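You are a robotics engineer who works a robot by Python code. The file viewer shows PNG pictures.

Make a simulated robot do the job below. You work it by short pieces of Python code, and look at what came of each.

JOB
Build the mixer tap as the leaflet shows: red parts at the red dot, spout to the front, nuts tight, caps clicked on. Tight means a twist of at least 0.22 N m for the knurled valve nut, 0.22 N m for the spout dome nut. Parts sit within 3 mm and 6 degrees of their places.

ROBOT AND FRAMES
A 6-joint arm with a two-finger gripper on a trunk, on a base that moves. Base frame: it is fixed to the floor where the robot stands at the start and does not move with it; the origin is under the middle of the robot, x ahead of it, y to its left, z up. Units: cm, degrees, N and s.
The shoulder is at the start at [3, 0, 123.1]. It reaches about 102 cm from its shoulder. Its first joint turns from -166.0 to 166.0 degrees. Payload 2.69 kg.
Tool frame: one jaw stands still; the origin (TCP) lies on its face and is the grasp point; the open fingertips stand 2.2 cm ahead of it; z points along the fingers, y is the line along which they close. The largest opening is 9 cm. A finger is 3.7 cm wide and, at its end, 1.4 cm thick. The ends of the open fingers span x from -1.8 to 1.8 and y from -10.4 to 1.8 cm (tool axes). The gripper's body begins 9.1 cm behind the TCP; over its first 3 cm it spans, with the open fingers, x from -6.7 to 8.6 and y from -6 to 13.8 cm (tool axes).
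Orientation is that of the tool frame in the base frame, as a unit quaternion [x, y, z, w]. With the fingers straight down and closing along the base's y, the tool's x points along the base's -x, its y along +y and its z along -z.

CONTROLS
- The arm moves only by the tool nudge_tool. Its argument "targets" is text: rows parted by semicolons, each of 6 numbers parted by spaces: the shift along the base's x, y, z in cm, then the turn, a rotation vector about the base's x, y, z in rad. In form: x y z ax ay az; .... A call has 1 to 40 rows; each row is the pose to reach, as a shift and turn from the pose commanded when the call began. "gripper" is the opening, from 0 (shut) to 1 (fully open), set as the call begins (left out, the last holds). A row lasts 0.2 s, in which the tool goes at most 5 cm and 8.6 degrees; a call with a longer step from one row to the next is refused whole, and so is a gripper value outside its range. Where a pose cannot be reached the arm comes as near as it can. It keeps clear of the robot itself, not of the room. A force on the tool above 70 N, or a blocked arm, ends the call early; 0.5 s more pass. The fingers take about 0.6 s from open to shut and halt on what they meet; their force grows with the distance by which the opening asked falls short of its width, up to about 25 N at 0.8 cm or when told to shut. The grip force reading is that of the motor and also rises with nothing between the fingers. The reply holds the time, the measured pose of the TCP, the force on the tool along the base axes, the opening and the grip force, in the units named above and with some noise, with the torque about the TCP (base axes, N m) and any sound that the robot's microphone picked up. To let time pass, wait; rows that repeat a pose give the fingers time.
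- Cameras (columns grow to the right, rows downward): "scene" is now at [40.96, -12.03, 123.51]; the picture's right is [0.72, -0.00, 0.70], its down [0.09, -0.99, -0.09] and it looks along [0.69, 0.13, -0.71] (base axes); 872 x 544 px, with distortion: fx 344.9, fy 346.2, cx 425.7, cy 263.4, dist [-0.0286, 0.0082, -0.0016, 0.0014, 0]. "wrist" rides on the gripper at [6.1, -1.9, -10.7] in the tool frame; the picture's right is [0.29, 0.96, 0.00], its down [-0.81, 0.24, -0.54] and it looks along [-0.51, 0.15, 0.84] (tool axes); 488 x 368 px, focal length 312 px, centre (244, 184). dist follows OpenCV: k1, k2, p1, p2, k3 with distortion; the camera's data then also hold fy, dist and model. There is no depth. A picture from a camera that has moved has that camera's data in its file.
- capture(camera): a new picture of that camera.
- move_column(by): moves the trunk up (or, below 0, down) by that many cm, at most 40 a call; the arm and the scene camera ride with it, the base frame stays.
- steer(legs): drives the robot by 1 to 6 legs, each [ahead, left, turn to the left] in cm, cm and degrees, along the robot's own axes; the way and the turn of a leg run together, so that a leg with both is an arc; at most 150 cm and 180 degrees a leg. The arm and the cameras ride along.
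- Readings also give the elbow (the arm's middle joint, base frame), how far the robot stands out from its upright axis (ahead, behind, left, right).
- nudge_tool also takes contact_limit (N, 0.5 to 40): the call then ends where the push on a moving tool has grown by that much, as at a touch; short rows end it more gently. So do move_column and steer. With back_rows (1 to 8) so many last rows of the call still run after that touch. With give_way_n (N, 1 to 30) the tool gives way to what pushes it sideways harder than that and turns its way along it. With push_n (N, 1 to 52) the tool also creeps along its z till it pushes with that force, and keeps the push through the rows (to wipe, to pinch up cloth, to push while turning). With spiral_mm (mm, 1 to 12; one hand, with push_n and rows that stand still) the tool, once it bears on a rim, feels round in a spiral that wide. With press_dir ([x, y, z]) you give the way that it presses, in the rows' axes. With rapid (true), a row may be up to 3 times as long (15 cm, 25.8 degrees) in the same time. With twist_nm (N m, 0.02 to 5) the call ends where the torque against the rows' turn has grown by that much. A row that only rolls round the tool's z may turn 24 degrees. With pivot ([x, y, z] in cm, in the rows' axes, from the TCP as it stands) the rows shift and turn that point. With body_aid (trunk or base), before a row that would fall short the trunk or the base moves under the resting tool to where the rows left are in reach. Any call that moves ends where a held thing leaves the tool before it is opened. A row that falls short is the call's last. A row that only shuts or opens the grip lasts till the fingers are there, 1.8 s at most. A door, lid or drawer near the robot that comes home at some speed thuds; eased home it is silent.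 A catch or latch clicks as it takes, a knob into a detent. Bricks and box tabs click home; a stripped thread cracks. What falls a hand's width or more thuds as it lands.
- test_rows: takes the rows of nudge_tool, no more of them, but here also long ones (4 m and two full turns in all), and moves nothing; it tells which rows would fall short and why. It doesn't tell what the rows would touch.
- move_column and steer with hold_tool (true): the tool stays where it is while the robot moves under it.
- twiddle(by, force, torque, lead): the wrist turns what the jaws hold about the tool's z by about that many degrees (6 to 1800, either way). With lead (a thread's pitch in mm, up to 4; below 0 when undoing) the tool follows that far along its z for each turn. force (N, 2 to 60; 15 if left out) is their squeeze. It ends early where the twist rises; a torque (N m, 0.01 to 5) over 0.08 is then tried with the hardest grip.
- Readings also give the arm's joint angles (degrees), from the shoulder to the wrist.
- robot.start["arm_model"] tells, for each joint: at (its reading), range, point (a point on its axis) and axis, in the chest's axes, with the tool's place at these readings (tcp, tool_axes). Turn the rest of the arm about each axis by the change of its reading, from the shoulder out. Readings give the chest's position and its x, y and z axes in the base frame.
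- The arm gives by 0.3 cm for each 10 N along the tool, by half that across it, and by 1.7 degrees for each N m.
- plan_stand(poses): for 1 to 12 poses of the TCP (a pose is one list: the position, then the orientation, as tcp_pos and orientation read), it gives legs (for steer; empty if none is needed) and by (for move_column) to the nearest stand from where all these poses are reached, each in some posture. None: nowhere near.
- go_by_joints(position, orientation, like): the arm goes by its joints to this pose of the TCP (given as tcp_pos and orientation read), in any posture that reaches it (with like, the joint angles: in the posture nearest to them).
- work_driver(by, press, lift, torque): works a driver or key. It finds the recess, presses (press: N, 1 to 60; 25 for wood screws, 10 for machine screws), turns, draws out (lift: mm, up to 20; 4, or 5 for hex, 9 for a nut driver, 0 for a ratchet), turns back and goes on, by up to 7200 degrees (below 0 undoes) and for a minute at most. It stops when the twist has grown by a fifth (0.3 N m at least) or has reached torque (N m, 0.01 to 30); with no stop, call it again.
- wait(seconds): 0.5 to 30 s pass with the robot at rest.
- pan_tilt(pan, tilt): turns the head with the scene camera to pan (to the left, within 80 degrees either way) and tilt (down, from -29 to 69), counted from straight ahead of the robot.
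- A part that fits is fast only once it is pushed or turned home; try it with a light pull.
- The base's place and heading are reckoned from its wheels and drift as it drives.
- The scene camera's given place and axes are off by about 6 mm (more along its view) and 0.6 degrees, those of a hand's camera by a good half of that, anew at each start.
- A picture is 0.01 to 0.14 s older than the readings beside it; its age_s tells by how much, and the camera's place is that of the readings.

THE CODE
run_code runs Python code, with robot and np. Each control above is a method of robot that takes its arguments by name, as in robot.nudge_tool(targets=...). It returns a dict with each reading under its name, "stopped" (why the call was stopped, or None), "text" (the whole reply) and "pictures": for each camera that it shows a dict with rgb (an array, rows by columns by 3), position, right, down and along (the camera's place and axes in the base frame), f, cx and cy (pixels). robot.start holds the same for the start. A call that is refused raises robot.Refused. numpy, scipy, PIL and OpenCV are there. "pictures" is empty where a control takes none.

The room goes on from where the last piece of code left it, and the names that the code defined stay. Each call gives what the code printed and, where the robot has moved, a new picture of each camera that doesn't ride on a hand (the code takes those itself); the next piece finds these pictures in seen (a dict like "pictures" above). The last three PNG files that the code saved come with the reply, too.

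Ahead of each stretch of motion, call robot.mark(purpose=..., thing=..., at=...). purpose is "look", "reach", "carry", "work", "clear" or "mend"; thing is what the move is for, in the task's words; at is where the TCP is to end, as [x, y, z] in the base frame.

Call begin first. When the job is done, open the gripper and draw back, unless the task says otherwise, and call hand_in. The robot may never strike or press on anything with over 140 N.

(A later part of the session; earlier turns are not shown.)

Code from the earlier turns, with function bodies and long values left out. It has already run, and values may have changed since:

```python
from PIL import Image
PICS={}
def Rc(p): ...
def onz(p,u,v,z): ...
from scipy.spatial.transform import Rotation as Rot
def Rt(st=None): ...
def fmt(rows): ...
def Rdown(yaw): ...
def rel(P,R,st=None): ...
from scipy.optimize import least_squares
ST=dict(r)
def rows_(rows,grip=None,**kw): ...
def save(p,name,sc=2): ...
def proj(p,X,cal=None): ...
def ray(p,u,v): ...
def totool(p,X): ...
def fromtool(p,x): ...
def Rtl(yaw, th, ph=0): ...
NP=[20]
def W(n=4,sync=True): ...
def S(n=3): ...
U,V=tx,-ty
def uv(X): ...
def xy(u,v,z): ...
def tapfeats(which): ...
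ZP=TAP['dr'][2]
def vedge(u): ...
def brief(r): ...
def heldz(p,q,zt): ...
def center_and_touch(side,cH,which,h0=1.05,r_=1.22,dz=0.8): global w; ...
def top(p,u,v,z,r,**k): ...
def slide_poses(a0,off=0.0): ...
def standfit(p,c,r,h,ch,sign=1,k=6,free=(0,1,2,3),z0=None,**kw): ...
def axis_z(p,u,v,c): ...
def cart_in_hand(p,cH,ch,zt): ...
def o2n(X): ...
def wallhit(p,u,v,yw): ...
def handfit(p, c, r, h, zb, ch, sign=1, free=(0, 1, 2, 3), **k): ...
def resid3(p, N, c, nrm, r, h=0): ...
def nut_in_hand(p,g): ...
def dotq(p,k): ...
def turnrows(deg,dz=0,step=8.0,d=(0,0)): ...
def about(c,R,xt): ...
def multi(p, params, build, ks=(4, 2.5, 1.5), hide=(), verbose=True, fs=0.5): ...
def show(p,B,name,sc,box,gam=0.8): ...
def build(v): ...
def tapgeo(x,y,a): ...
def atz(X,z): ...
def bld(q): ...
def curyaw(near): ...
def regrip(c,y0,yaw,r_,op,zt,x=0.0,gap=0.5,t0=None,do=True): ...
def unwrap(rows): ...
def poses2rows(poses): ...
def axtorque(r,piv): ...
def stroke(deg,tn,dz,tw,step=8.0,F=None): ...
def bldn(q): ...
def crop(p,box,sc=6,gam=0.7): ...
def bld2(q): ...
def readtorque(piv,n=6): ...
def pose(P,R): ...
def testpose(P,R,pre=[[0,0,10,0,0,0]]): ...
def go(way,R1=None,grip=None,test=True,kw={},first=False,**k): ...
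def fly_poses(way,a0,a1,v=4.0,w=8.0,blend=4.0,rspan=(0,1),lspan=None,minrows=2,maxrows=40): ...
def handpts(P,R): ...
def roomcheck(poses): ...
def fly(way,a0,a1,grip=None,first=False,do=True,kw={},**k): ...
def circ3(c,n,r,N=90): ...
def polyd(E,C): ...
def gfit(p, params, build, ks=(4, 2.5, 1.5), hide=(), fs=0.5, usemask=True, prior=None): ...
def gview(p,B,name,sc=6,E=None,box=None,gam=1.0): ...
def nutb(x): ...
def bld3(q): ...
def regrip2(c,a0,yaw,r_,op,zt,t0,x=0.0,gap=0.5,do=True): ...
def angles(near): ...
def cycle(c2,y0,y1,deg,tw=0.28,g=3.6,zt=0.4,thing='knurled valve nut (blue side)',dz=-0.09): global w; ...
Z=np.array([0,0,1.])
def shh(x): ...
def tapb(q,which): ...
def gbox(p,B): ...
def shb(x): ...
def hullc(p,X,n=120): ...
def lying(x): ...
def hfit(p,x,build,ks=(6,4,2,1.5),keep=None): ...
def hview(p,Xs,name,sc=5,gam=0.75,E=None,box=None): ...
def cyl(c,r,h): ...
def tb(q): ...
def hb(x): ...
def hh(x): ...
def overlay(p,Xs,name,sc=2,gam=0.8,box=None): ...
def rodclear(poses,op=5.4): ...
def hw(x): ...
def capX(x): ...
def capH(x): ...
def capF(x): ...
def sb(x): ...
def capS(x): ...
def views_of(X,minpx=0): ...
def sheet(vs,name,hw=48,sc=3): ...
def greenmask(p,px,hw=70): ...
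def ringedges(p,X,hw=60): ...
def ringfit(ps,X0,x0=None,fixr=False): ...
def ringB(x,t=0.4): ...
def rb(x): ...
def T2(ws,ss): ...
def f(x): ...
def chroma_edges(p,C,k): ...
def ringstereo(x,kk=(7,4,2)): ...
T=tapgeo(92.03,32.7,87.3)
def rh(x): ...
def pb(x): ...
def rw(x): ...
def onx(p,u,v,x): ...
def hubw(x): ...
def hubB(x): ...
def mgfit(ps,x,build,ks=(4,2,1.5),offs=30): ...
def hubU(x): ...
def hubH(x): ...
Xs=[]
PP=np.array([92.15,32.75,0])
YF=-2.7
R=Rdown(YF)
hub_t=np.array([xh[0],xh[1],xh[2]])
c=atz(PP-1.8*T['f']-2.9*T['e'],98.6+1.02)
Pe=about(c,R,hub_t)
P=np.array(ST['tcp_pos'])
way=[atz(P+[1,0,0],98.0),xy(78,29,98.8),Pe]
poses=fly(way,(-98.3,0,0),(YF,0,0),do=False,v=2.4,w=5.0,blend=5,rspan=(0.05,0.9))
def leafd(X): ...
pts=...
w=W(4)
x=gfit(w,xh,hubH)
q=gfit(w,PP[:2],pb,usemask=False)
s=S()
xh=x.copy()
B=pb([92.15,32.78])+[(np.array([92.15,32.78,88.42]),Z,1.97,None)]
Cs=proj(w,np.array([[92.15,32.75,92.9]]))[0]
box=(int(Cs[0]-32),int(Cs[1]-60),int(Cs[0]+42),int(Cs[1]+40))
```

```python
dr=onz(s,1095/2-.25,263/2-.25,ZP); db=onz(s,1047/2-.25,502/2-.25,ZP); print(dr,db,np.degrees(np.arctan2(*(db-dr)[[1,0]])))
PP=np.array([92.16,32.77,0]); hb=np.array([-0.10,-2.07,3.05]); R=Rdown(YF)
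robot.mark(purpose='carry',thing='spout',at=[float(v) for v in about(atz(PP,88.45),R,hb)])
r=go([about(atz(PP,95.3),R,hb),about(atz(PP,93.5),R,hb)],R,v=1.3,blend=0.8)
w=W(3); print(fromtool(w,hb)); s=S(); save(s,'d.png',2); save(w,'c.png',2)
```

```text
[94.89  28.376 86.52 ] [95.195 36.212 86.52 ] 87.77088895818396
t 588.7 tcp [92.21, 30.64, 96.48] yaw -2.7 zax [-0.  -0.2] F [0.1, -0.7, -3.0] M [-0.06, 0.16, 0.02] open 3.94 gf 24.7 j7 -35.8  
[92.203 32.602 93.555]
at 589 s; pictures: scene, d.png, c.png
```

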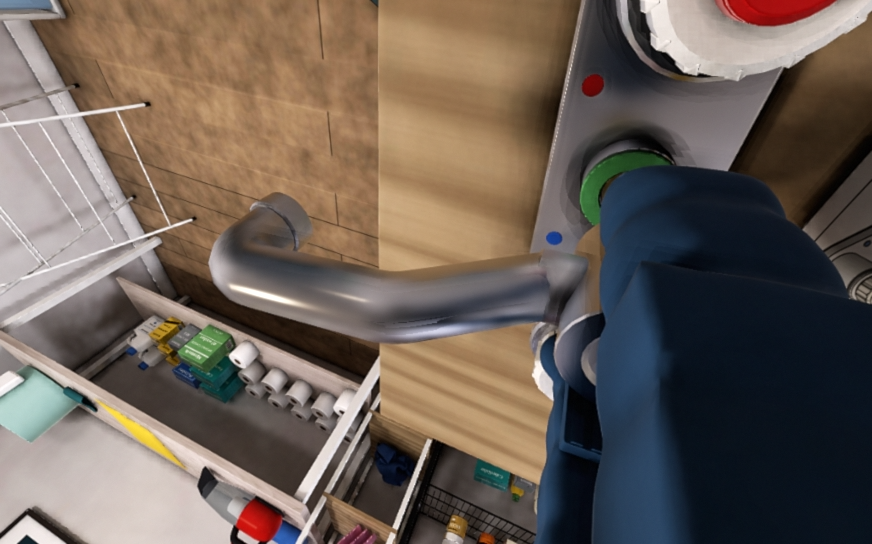

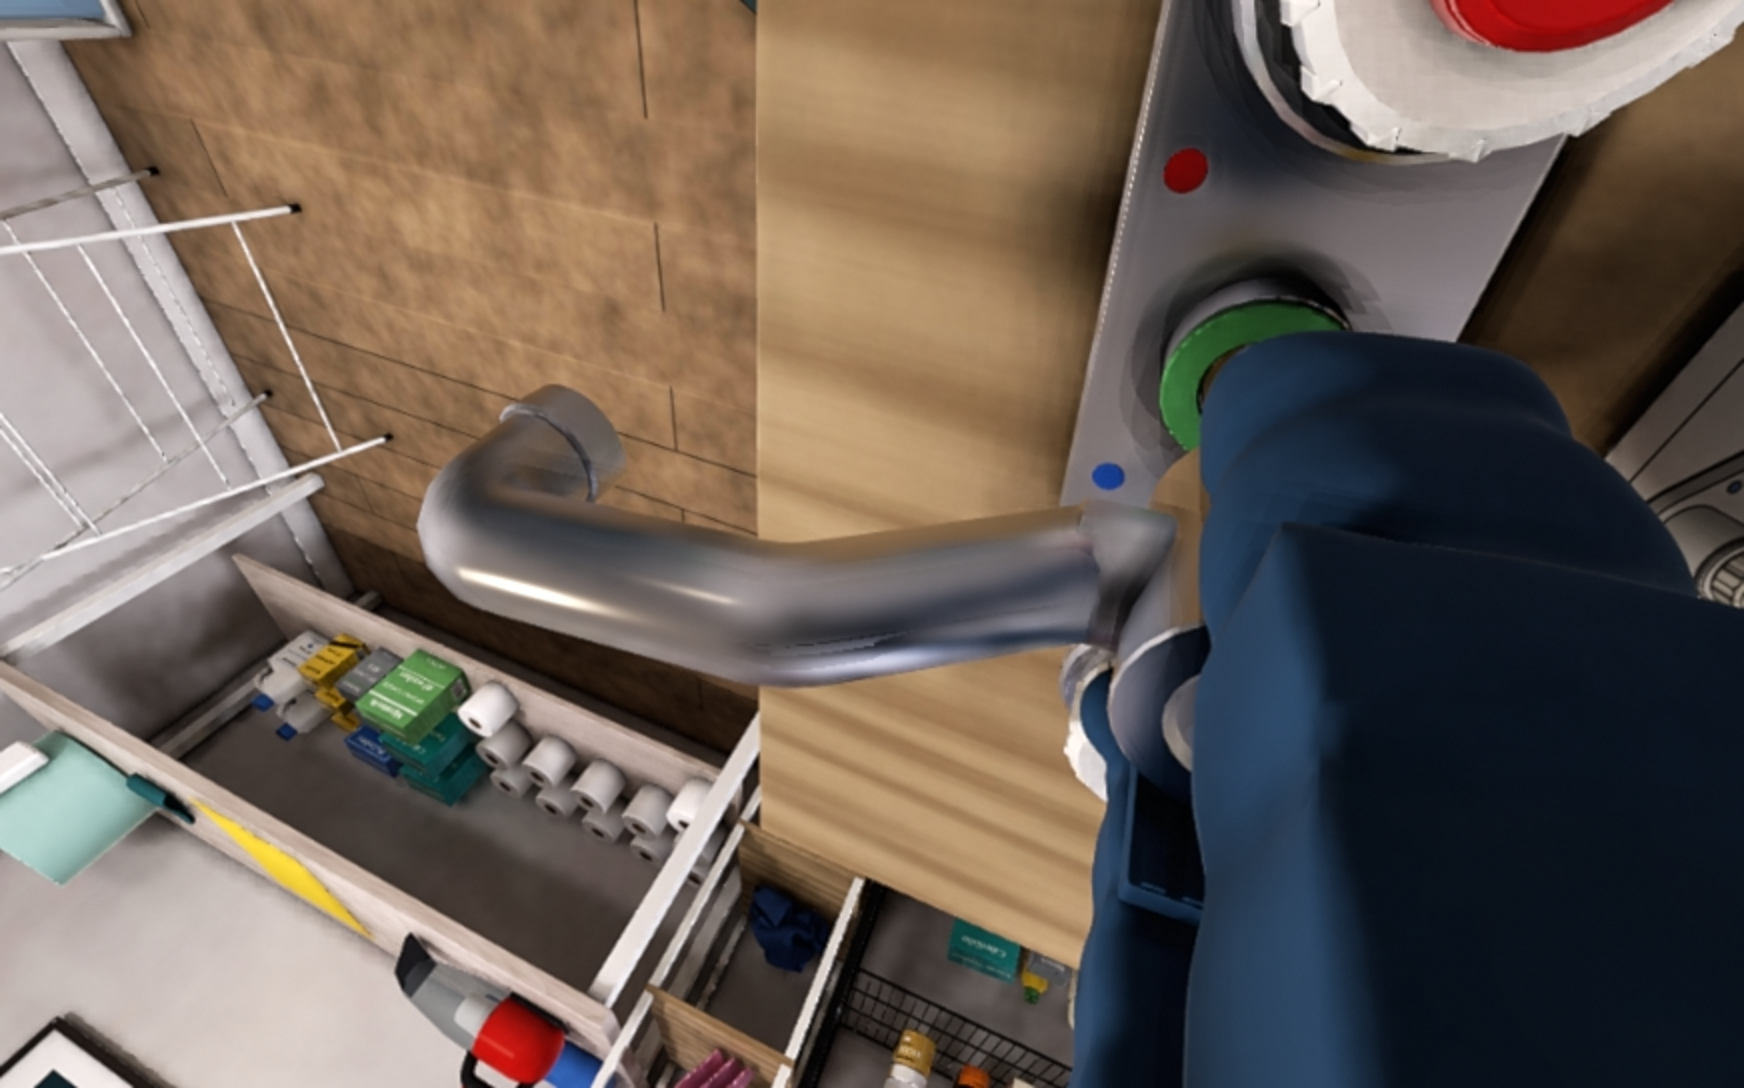

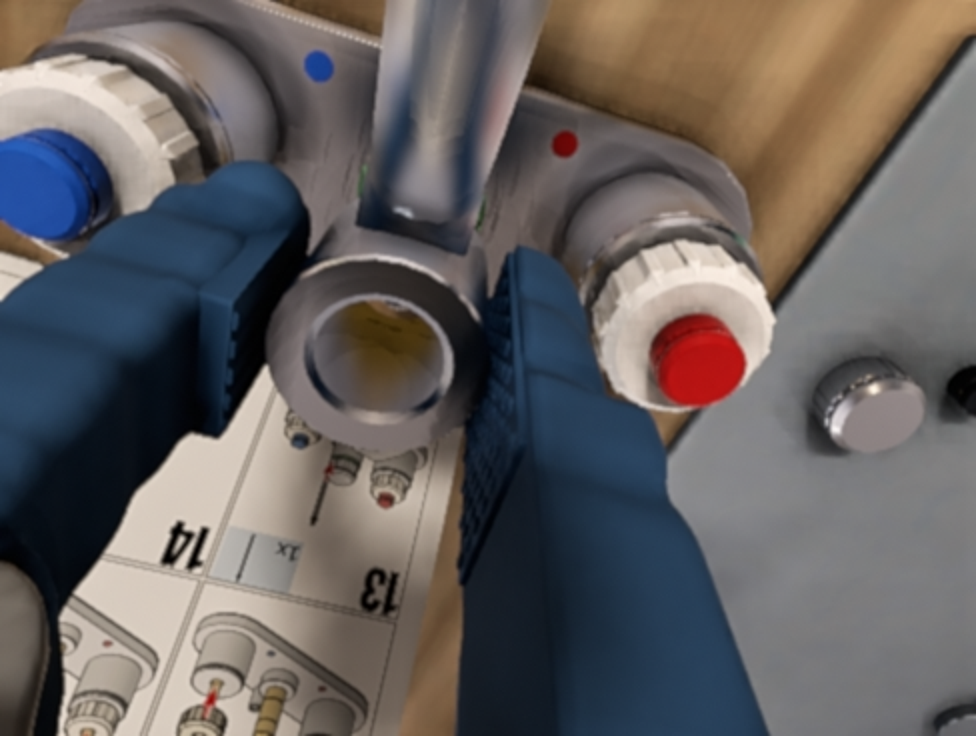

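```python
w=W(5); c=fromtool(w,hb); d=PP[:2]-c[:2]; print(c,d)
rows=[[d[0]*0.7,d[1]*0.7,-0.1],[d[0]*0.8,d[1]*0.8,-0.25]]+[[d[0]*0.8,d[1]*0.8,-z] for z in (0.4,0.55,0.7,0.85,1.0,1.2,1.5,1.9,2.3,2.7,3.1,3.5,3.9,4.2,4.5,4.7,4.85,5.0,5.15,5.3,5.45)]
r=rows_(rows,contact_limit=5)
w=W(3); print(fromtool(w,hb)); s=S(); save(s,'d.png',2); save(w,'c.png',2)
```

```text
[92.203 32.602 93.555] [-0.043  0.168]
t 590.9 tcp [92.15, 30.69, 95.88] yaw -2.7 zax [-0.  -0.2] F [0.0, -0.5, -2.4] M [-0.04, 0.16, -0.02] open 3.94 gf 24.8 j7 -36.0 STOP stopped in row 8: the force on the tool changed by as much as was aske 
[92.121 32.812 92.795]
at 591 s; pictures: scene, d.png, c.png
```

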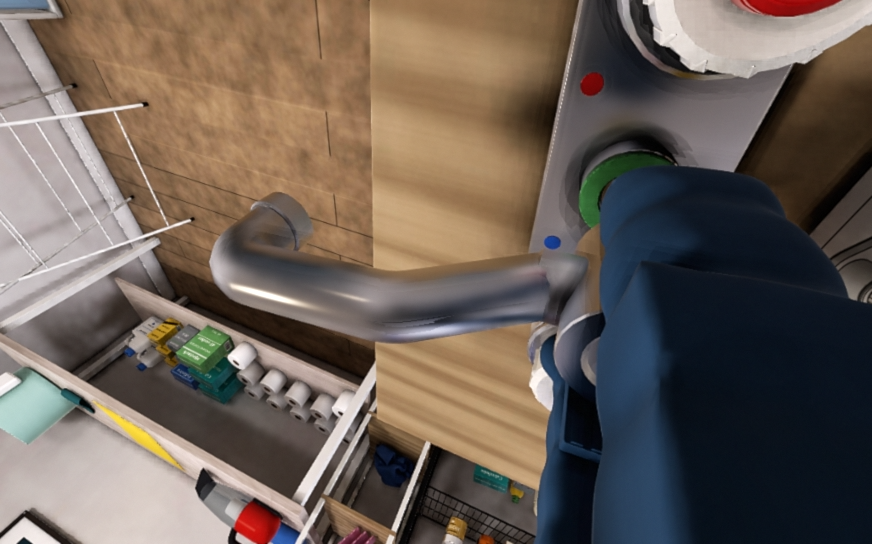

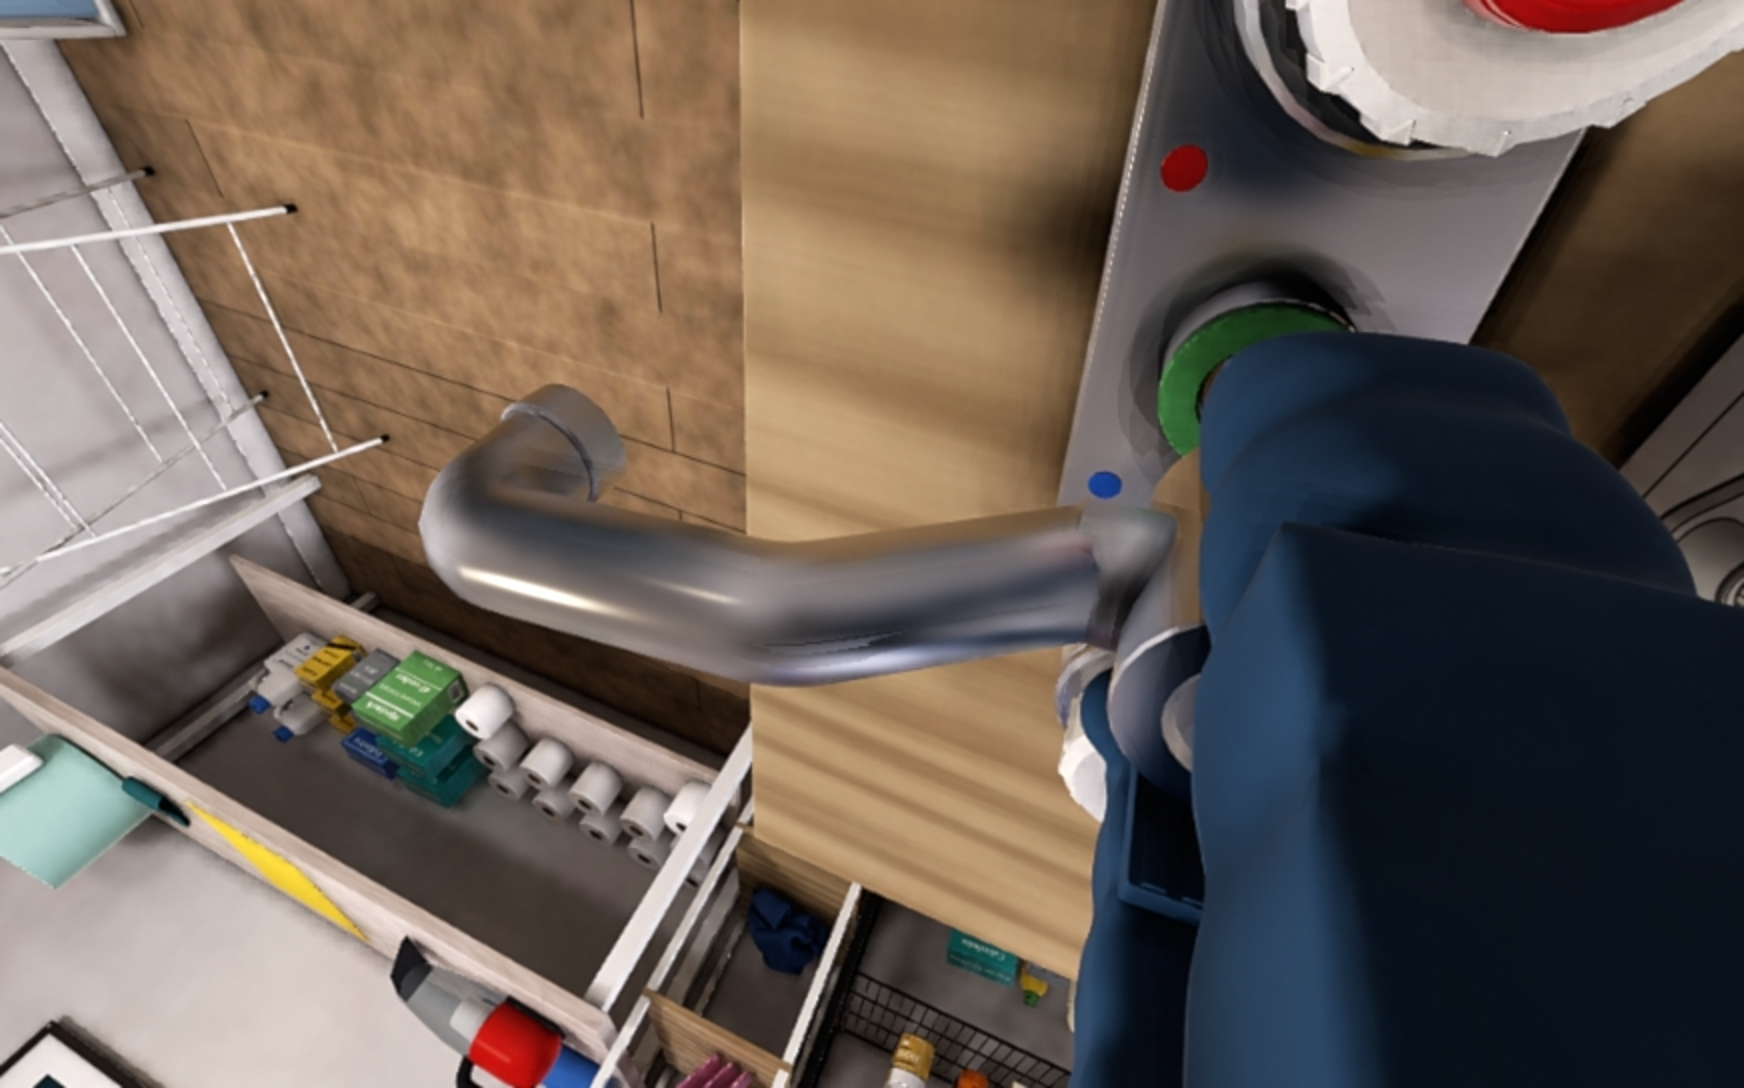

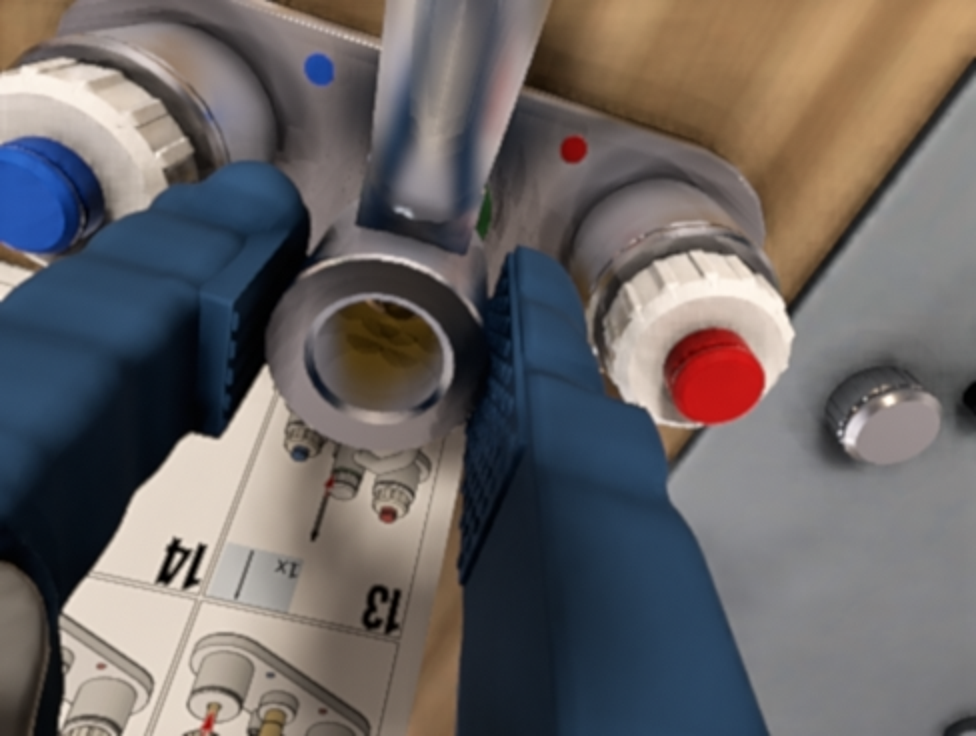

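```python
print(r['text'])
im=np.concatenate([crop(PICS['w%d'%(NP[0]-1)],(140,70,270,230),5,0.7),crop(w,(140,70,270,230),5,0.7)],1); Image.fromarray(im).save('c.png')
```

```text
clock: 590.9
tcp_pos: [92.15, 30.69, 95.88]
orientation: [1.0, -0.024, 0.0, 0.002]
ft_force: [0.0, -0.5, -2.4]
moment: [-0.04, 0.16, -0.02]
opening: 3.94
grasp_force: 24.8
joint angles: [30.6, 38.4, 0.0, 117.6, 0.4, 23.7, -36.0]
elbow: [107.31, 18.96, 152.85]
joints allow a turn about the tool's z of: [210.0, -130.0]
trunk travel left (down, up): [-30.0, 24.0]
robot x, y, heading: [132.71, 1.04, 172.6]
stands out: [50.1, 27.0, 27.0, 30.2]
chest position: [132.12, 1.08, 122.95]
chest axes: [[-0.9909, 0.1342, -0.0029], [-0.1342, -0.991, 0.0014], [-0.0027, 0.0018, 1.0]]
head pan, tilt: [21.9, 38.1]
stopped in row 8: the force on the tool changed by as much as was asked; the commanded pose now lies on the row's line, as far along as the tool got
at 591 s; pictures: c.png
```

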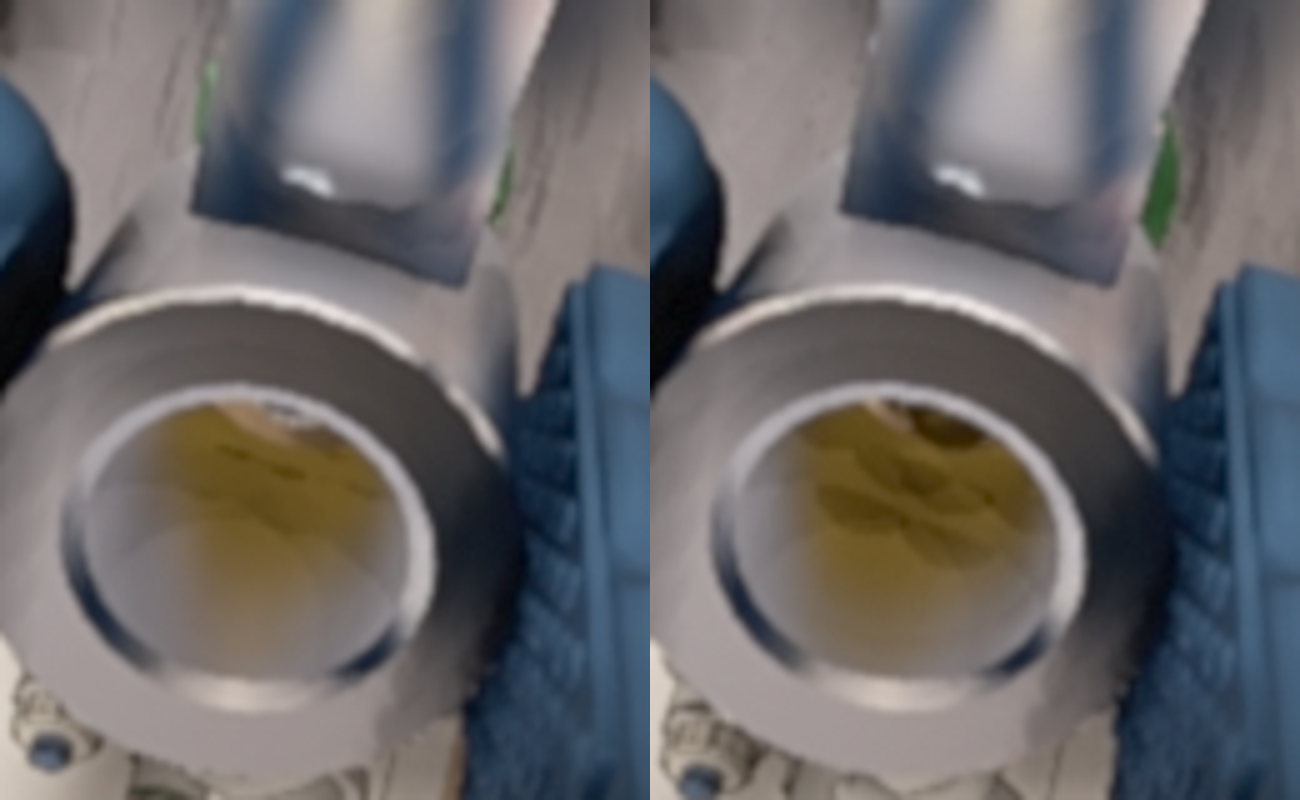

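```python
r=rows_([[0,-0.07,-0.12],[0,-0.08,-0.25],[0,-0.08,-0.38],[0,-0.08,-0.38],[0,-0.08,-0.38]])
w=W(3); print(fromtool(w,hb))
```

```text
t 592.0 tcp [92.22, 30.6, 95.44] yaw -2.7 zax [-0.  -0.2] F [0.1, -0.3, -1.9] M [-0.03, 0.15, 0.01] open 3.94 gf 25.0 j7 -35.8  {'mean force': [-0.35, 0.29, -2.48]}
[92.038 32.71  92.57 ]
at 592 s; pictures: scene
```

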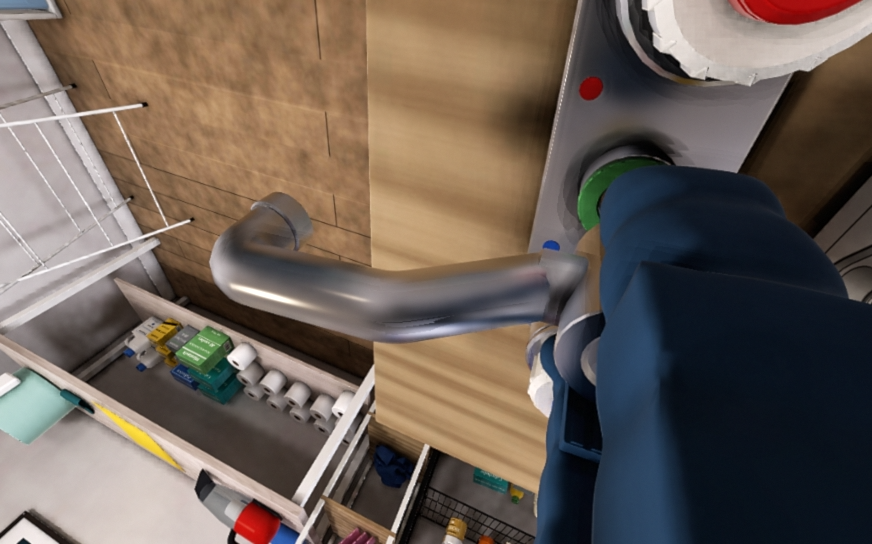

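```python
r=rows_([[0,0,-z] for z in (0.15,0.35,0.6,0.9,1.3,1.7,2.1,2.5,2.9,3.2,3.5,3.7,3.85,4.0,4.12,4.24,4.36,4.48)],contact_limit=7)
w=W(3); print(fromtool(w,hb)); save(w,'c.png',2)
```

```text
t 593.3 tcp [92.3, 30.64, 95.18] yaw -2.7 zax [ 0.2 -0.1] F [3.0, 0.8, -0.3] M [0.01, -0.02, -0.11] open 3.94 gf 25.2 j7 -35.2 STOP stopped in row 4: the force on the tool changed by as much as was aske 
[92.361 32.72  92.135]
at 593 s; pictures: scene, c.png
```

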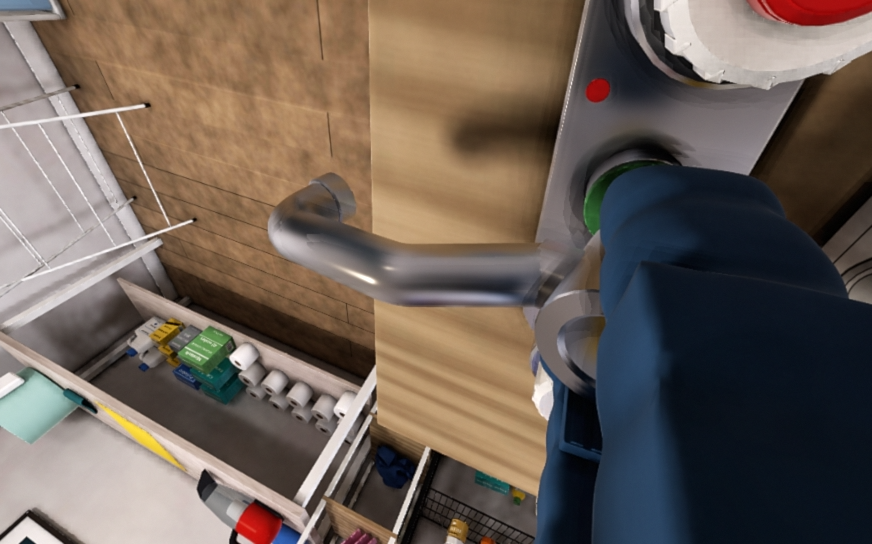

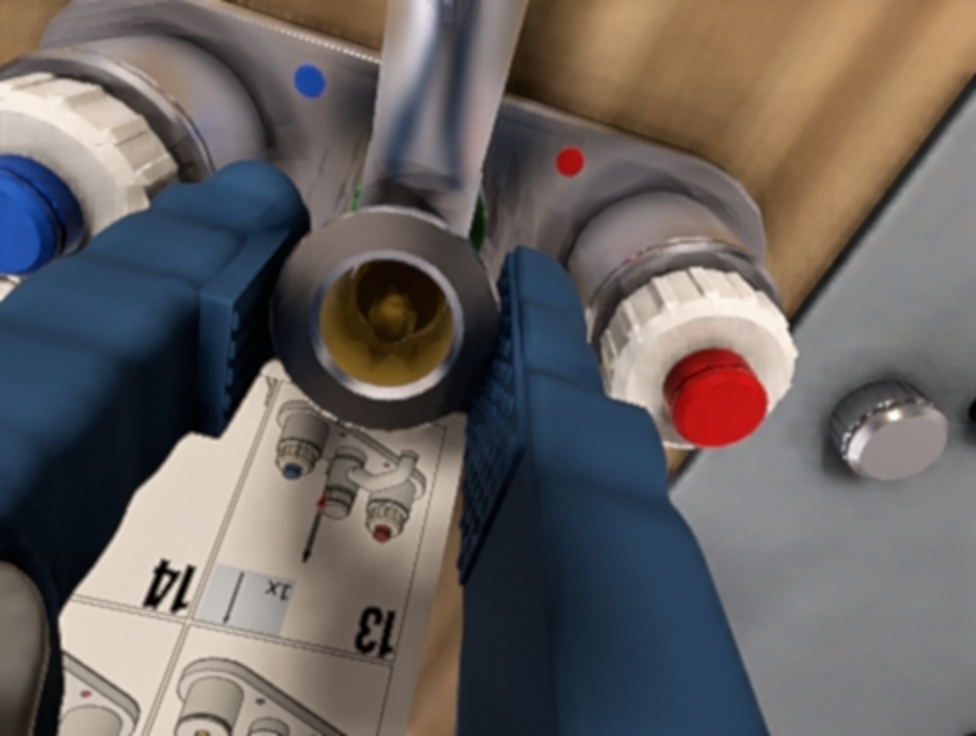

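```python
w=W(5); s=S()
def hubT(x):
    Rm=Rot.from_quat(w['quat']); n=Rm.apply([x[3],x[4],-1]); n/=np.linalg.norm(n); c=fromtool(w,x[:3])
    return [(c-0.05*n,n,2.04,None),(c,n,1.33,None),(c-0.2*n,n,1.12,None)]
x0=[0.6,-2.08,-0.8,0.4,0]
x=gfit(w,x0,hubT,ks=(6,4,2.5,1.5),usemask=False)
print(np.degrees(np.arctan(x[3])))
Rm=Rot.from_quat(w['quat']); n=Rm.apply([x[3],x[4],-1]); n/=np.linalg.norm(n); c=fromtool(w,x[:3]); print(c,n,c-4.06*n)
B=hubT(x)+[(c-4.06*n,n,1.12,None)]+pb(PP[:2])[:2]
gview(w,B,'c.png',6,gfit.E,gam=0.7); gview(s,B,'d.png',4,None,box=(440,140,700,420),gam=0.7)
print(onz(w,569/2-.25,161/2-.25,ZP),onz(w,309/2-.25,81/2-.25,ZP)); p_=PICS['w%d'%(NP[0]-3)]; print(p_['tcp'],onz(p_,573/2-.25,148/2-.25,ZP),onz(p_,319/2-.25,69/2-.25,ZP))
```

```text
gfit [ 0.769 -2.046 -1.244  0.083 -0.005] [67, 72, 32] med 0.38
4.752920601861893
[93.21  32.657 96.433] [0.079 0.001 0.997] [92.89  32.652 92.385]
[94.674 28.69  86.52 ] [95.007 36.544 86.52 ]
[92.126 30.747 95.85 ] [94.673 28.654 86.52 ] [95.002 36.516 86.52 ]
at 593 s; pictures: c.png, d.png
```

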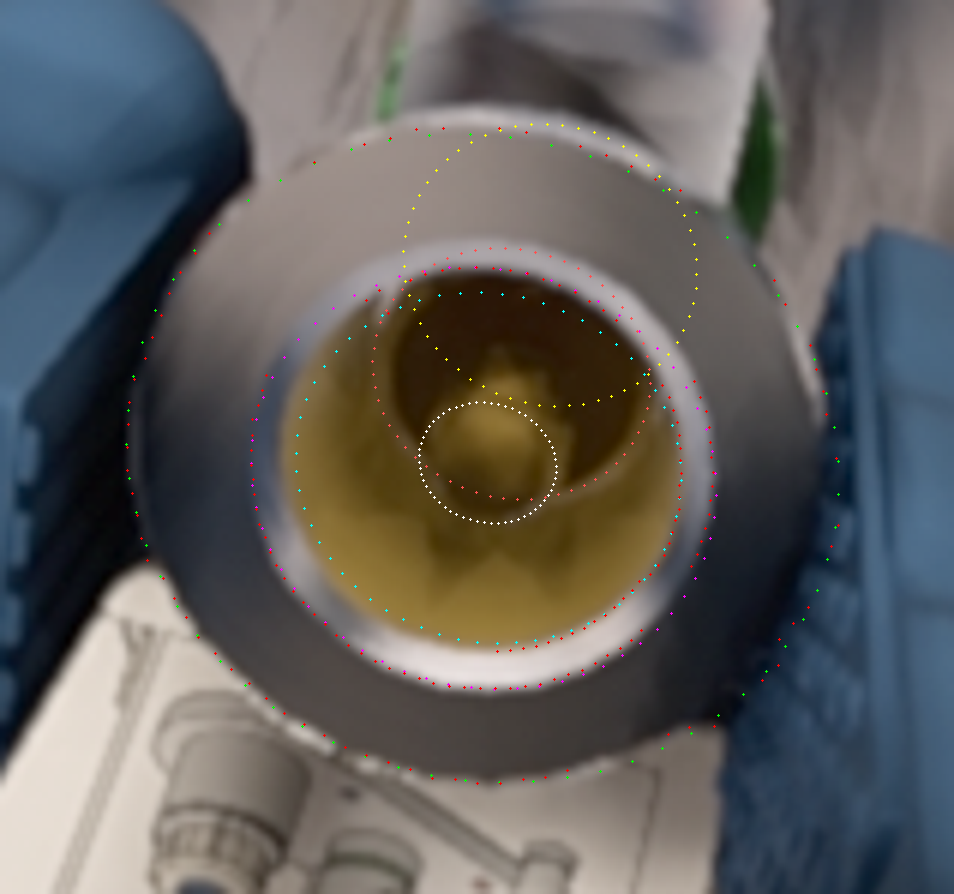

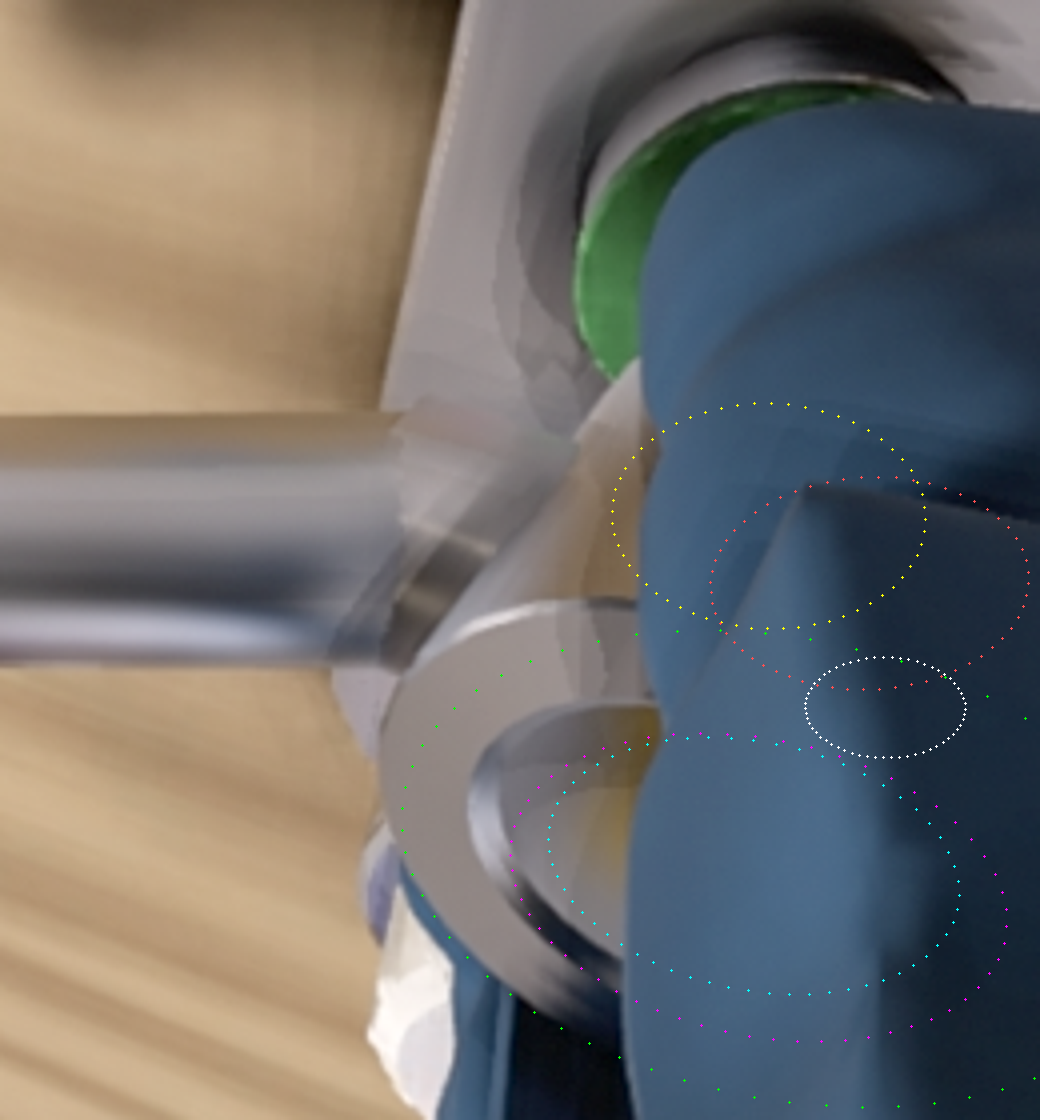

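```python
def onplane_y(p,u,v,y=-2.08):
    o,d=ray(p,u,v); o=totool(p,o) if 'tcp' in p else totool(w,o); d=Rot.from_quat(w['quat']).inv().apply(d); return o+d*(y-o[1])/d[1]
s0=PICS['sp_free_s']; w0=PICS['sp_free_w']
print(s.keys())
im=np.concatenate([crop(s0,(200,160,380,300),5,0.8),crop(s,(200,160,380,300),5,0.8)],1); Image.fromarray(im).save('c.png')
im=np.concatenate([crop(s0,(480,220,640,420),5,0.7),crop(s,(480,220,640,420),5,0.7)],1); Image.fromarray(im).save('d.png')
```

```text
dict_keys(['position', 'right', 'down', 'along', 'f', 'cx', 'cy', 'fy', 'dist', 'model', 'age_s', 'rgb', 'tcp', 'quat', 'cam', 'head', 'opening', 'name'])
at 593 s; pictures: c.png, d.png
```

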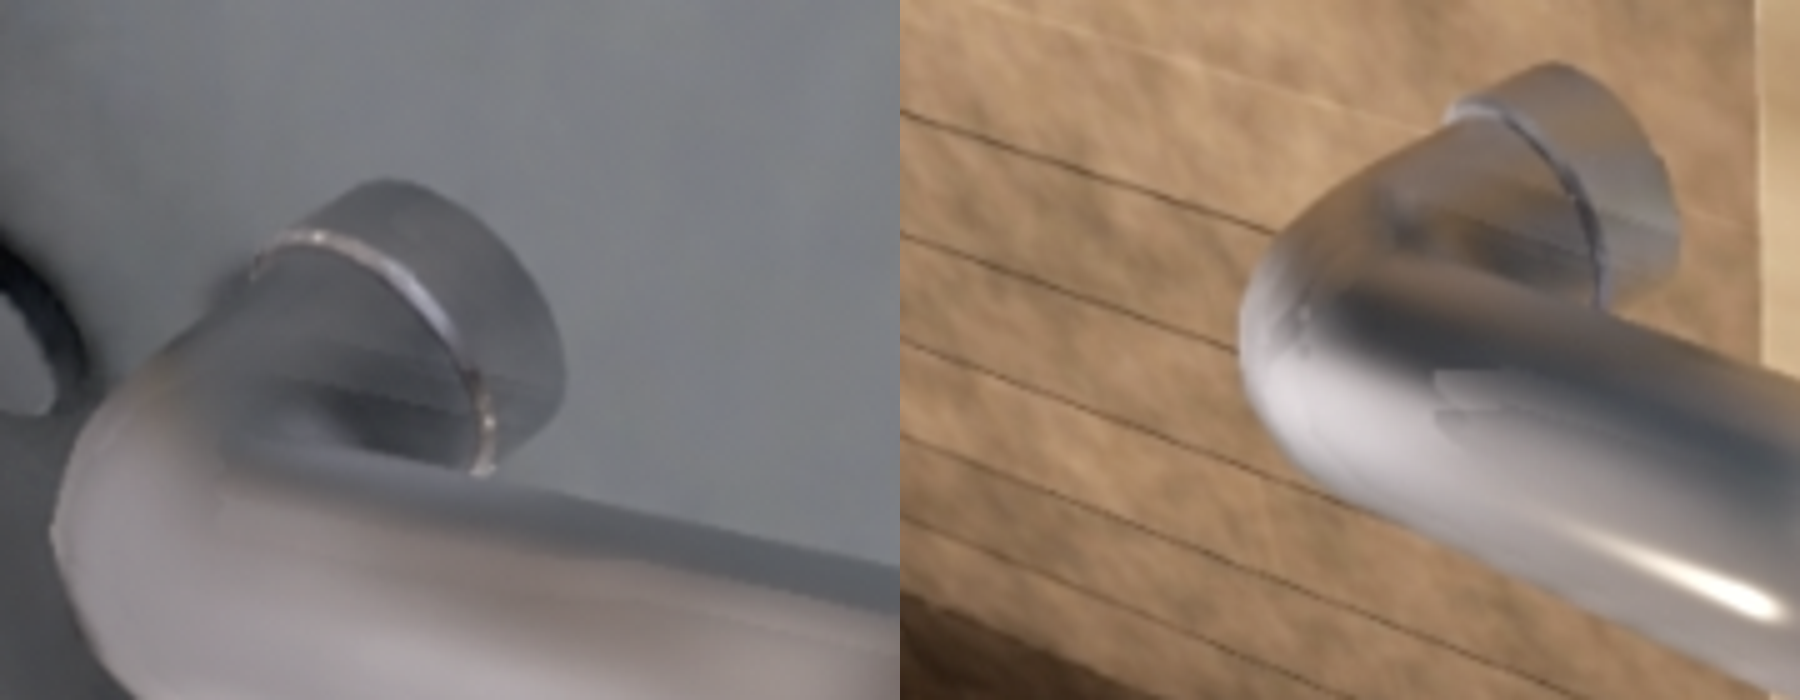

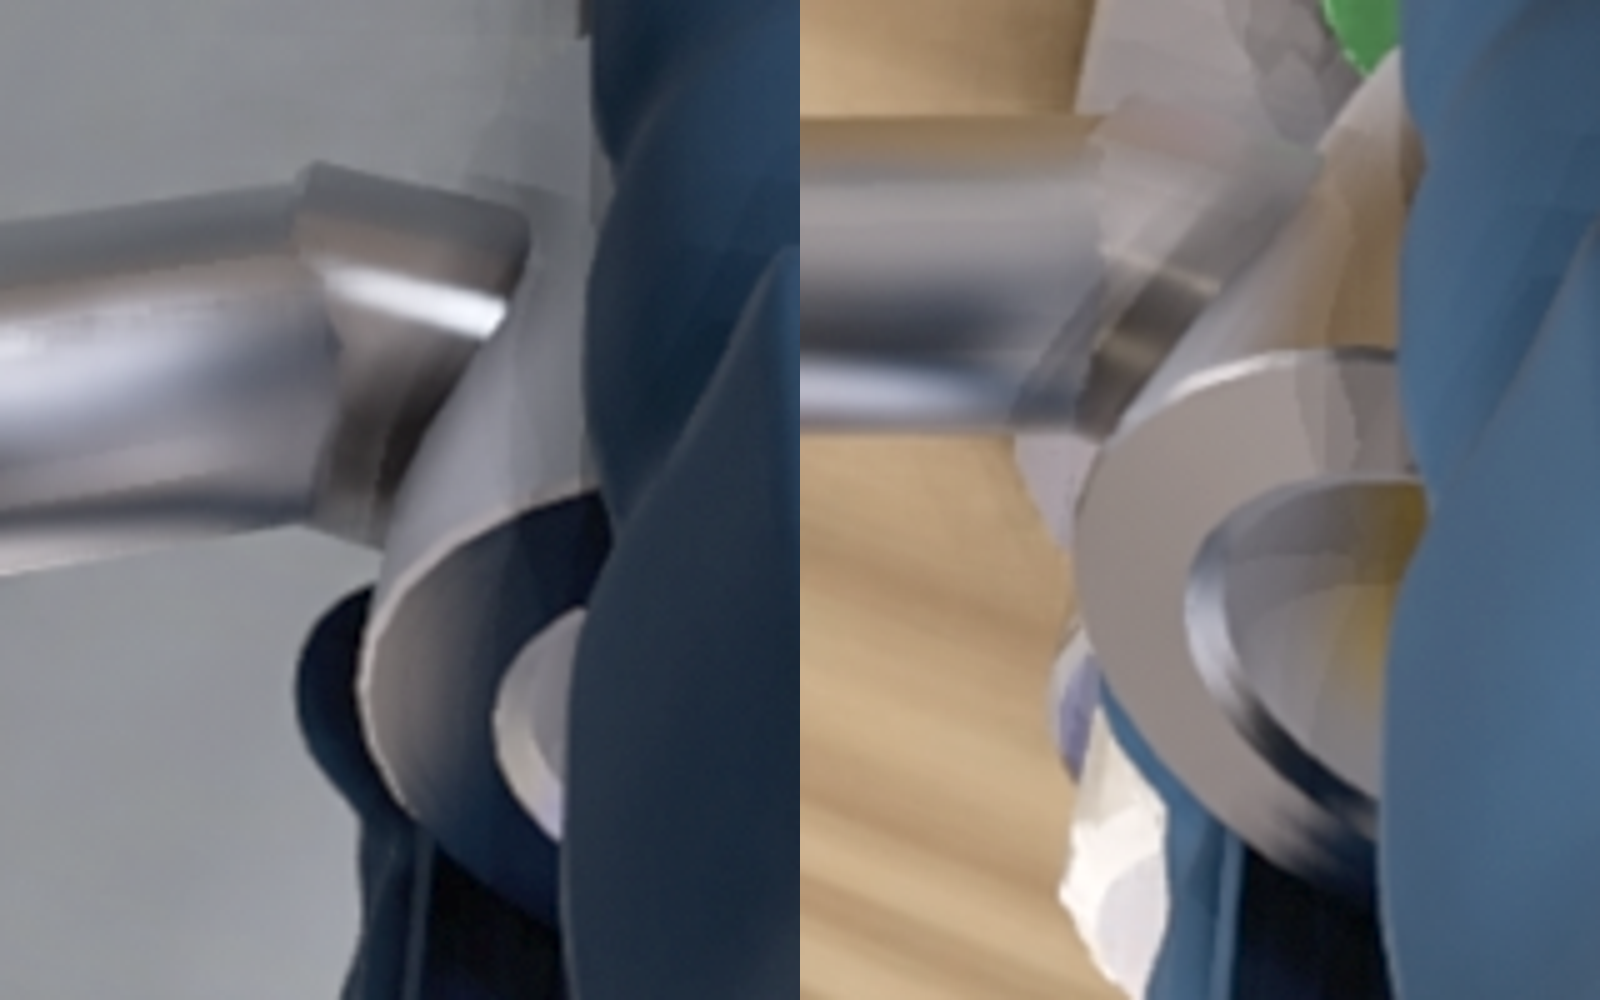

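```python
def cp(pts,o,sc,xo=0): return (np.array(pts,float)-[xo,0]+0.5)/sc-0.5+np.array(o)
def op_y(p,uv_,y=-2.08):
    o,d=ray(p,*uv_); o=totool(p,o); d=Rot.from_quat(p['quat']).inv().apply(d); return o+d*(y-o[1])/d[1]
# nozzle: ring centres
n0=op_y(s0,cp([[372,355]],(200,160),5)[0]); n1=op_y(s,cp([[1527,207]],(200,160),5,900)[0]); print(n0,n1)
e0=op_y(s0,cp([[462,305]],(200,160),5)[0]); e1=op_y(s,cp([[1605,165]],(200,160),5,900)[0]); print(e0,e1)
O1=cp([(1380,348),(1300,352),(1230,368),(1175,395),(1110,447),(1078,520),(1078,590),(1098,670),(1150,760),(1220,830),(1300,885)],(480,220),5,800)
I1=cp([(1400,472),(1320,475),(1250,500),(1203,550),(1185,610),(1200,680),(1250,760),(1320,815),(1370,840)],(480,220),5,800)
O0=cp([(595,480),(520,500),(440,540),(385,600),(358,680),(375,760),(410,825)],(480,220),5); I0=cp([(580,608),(525,645),(495,710),(510,780),(555,840)],(480,220),5)
def circs(p,x,ri=1.36):
    Rm=Rot.from_quat(p['quat']); n=Rm.apply([np.tan(np.radians(x[3])),0,-1]); n/=np.linalg.norm(n); c=fromtool(p,x[:3]); return circ3(c-0.05*n,n,2.04,N=180),circ3(c,n,ri,N=180)
def f(x,p,O,I):
    a,b=circs(p,[x[0],-2.08,x[1],x[2]]); return np.r_[polyd(O,proj(p,a)),polyd(I,proj(p,b))]
for p,O,I,x0 in [(s0,O0,I0,[0,-1,0]),(s,O1,I1,[1,-0.9,18])]:
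    q=least_squares(f,x0,args=(p,O,I)); print(q.x,np.abs(q.fun).mean())
Image.fromarray(crop(w,(130,90,260,225),7,0.7)).save('c.png')
```

```text
[12.821 -2.08   0.182] [12.608 -2.08   3.166]
[12.659 -2.08   1.025] [12.414 -2.08   4.114]
[ 0.463 -1.554 -0.89 ] 0.883182399358172
[ 1.064 -1.179 15.232] 0.44703485575085444
at 593 s; pictures: c.png
```

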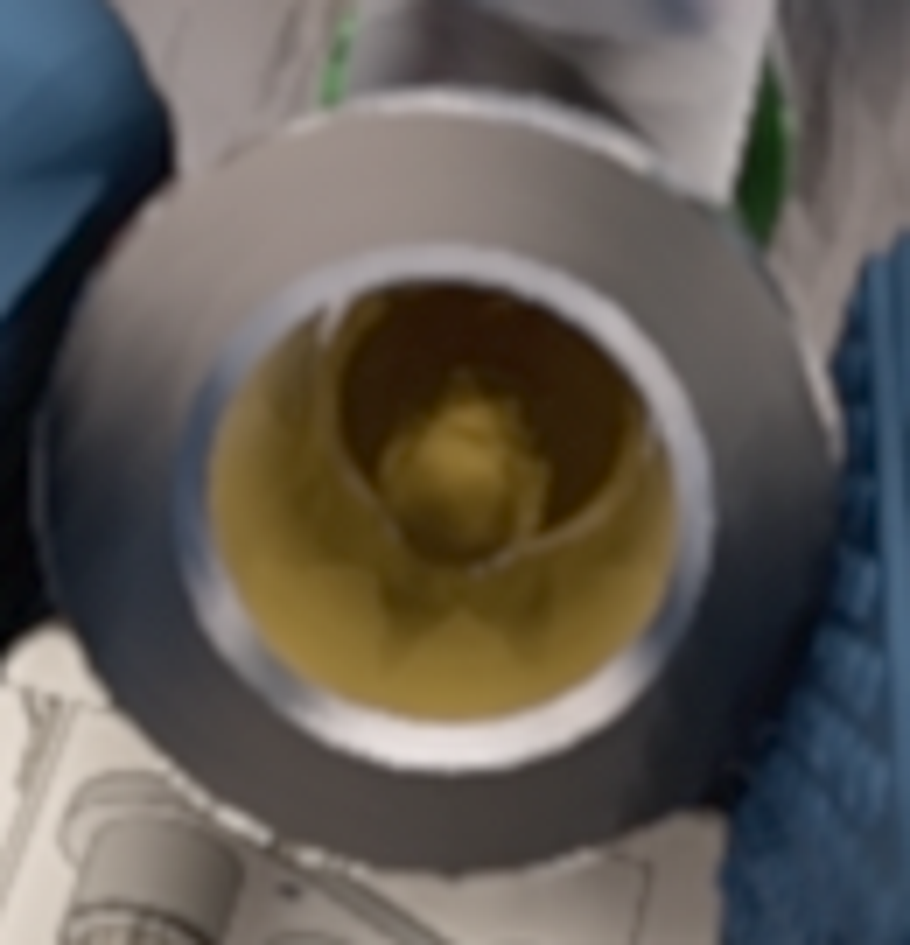

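```python
O=cp([(430,88),(560,100),(690,180),(790,300),(835,430),(660,825),(560,865),(450,875),(330,855),(200,785),(80,630),(32,490),(50,370),(150,195),(300,118)],(130,90),7)
I=cp([(430,243),(540,262),(650,350),(708,480),(690,620),(600,730),(450,772),(320,740),(215,630),(175,490),(205,370),(300,280)],(130,90),7)
def f2(x,th=None):
    a,b=circs(w,[x[0],x[1],x[2],x[3] if th is None else th],x[4]); return np.r_[polyd(O,proj(w,a)),polyd(I,proj(w,b))]
for th in (None,14.5):
    q=least_squares(f2,[0.9,-2.08,-0.9,14,1.36],args=(th,)); print(q.x,np.abs(q.fun).mean())
x=q.x; n=Rt().apply([np.tan(np.radians(14.5)),0,-1]); n/=np.linalg.norm(n); c=fromtool(w,x[:3]); print(c,c-4.06*n, c-3.5*n,totool(w,c-4.06*n))
piv=np.array([92.16,32.75,92.5]); pt=totool(w,piv); print(pt)
for ph in (14.5,-14.5):
    R=Rtl(YF,0,ph); print(ph,R.apply([np.tan(np.radians(14.5)),0,-1]))
    print(roomcheck([(about(piv,R,pt),R),(about(piv-[0,0,4],R,pt),R)]), robot.test_rows(targets=fmt([rel(about(piv,R,pt),R),rel(about(piv-[0,0,4],R,pt),R)]))['text'])
```

```text
[ 0.754 -2.078 -0.984 13.717  1.356] 0.6656171189961909
[ 0.746 -2.079 -0.962 13.562  1.356] 0.6747857298952986
[93.191 32.691 96.15 ] [92.191 32.737 92.215] [92.329 32.731 92.758] [-0.27  -2.079  2.969]
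[-0.301 -2.09   2.684]
14.5 [0.    0.    1.033]
(np.float64(43.8), np.float64(5.3)) every row is in reach
-14.5 [ 0.5   -0.024  0.903]
(np.float64(45.6), np.float64(11.4)) every row is in reach
at 593 s; pictures: scene
```

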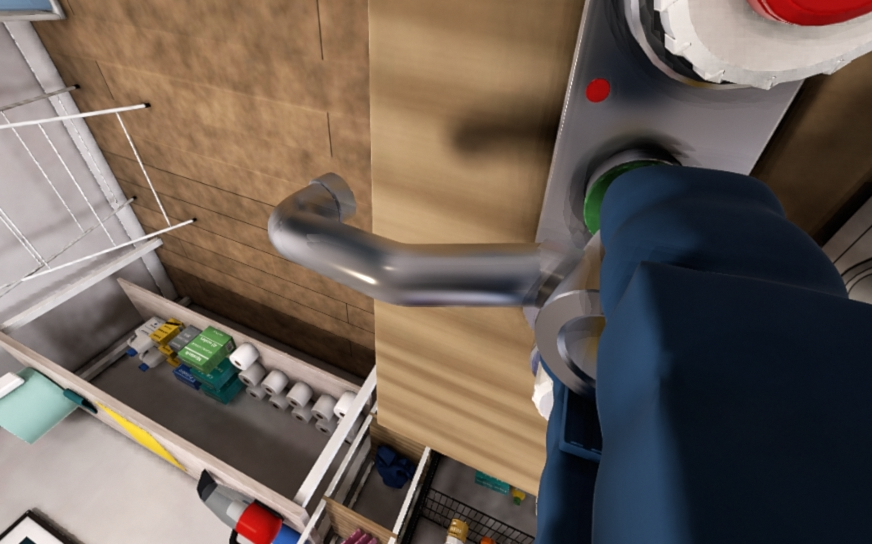

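```python
piv=np.array([92.25,32.74,92.5]); pt=totool(w,piv)
robot.mark(purpose='mend',thing='spout',at=[float(v) for v in about(piv-[0,0,0.2],Rtl(YF,0,14),pt)])
poses=[]
for f_ in (0.06,0.18,0.34,0.5,0.66,0.82,0.94,1.0,1.0,1.0):
    R=Rtl(YF,0,14*f_); poses.append((about(piv+np.array([-0.04,0,-0.15*f_]),R,pt),R))
r=rows_(poses2rows(poses))
w=W(4); s=S(); save(w,'c.png',2)
print(op_y(s,cp([[372,355]],(200,160),5)[0]))
Image.fromarray(crop(s,(200,160,380,300),5,0.8)).save('d.png')
```

```text
t 595.3 tcp [91.72, 30.66, 94.95] yaw -2.8 zax [13.9 -0.7] F [8.2, 1.1, 0.1] M [0.02, -0.09, -0.19] open 3.94 gf 24.2 j7 -21.9  {'mean force': [7.61, 1.52, -1.23]}
[12.979 -2.08   0.41 ]
at 595 s; pictures: scene, c.png, d.png
```

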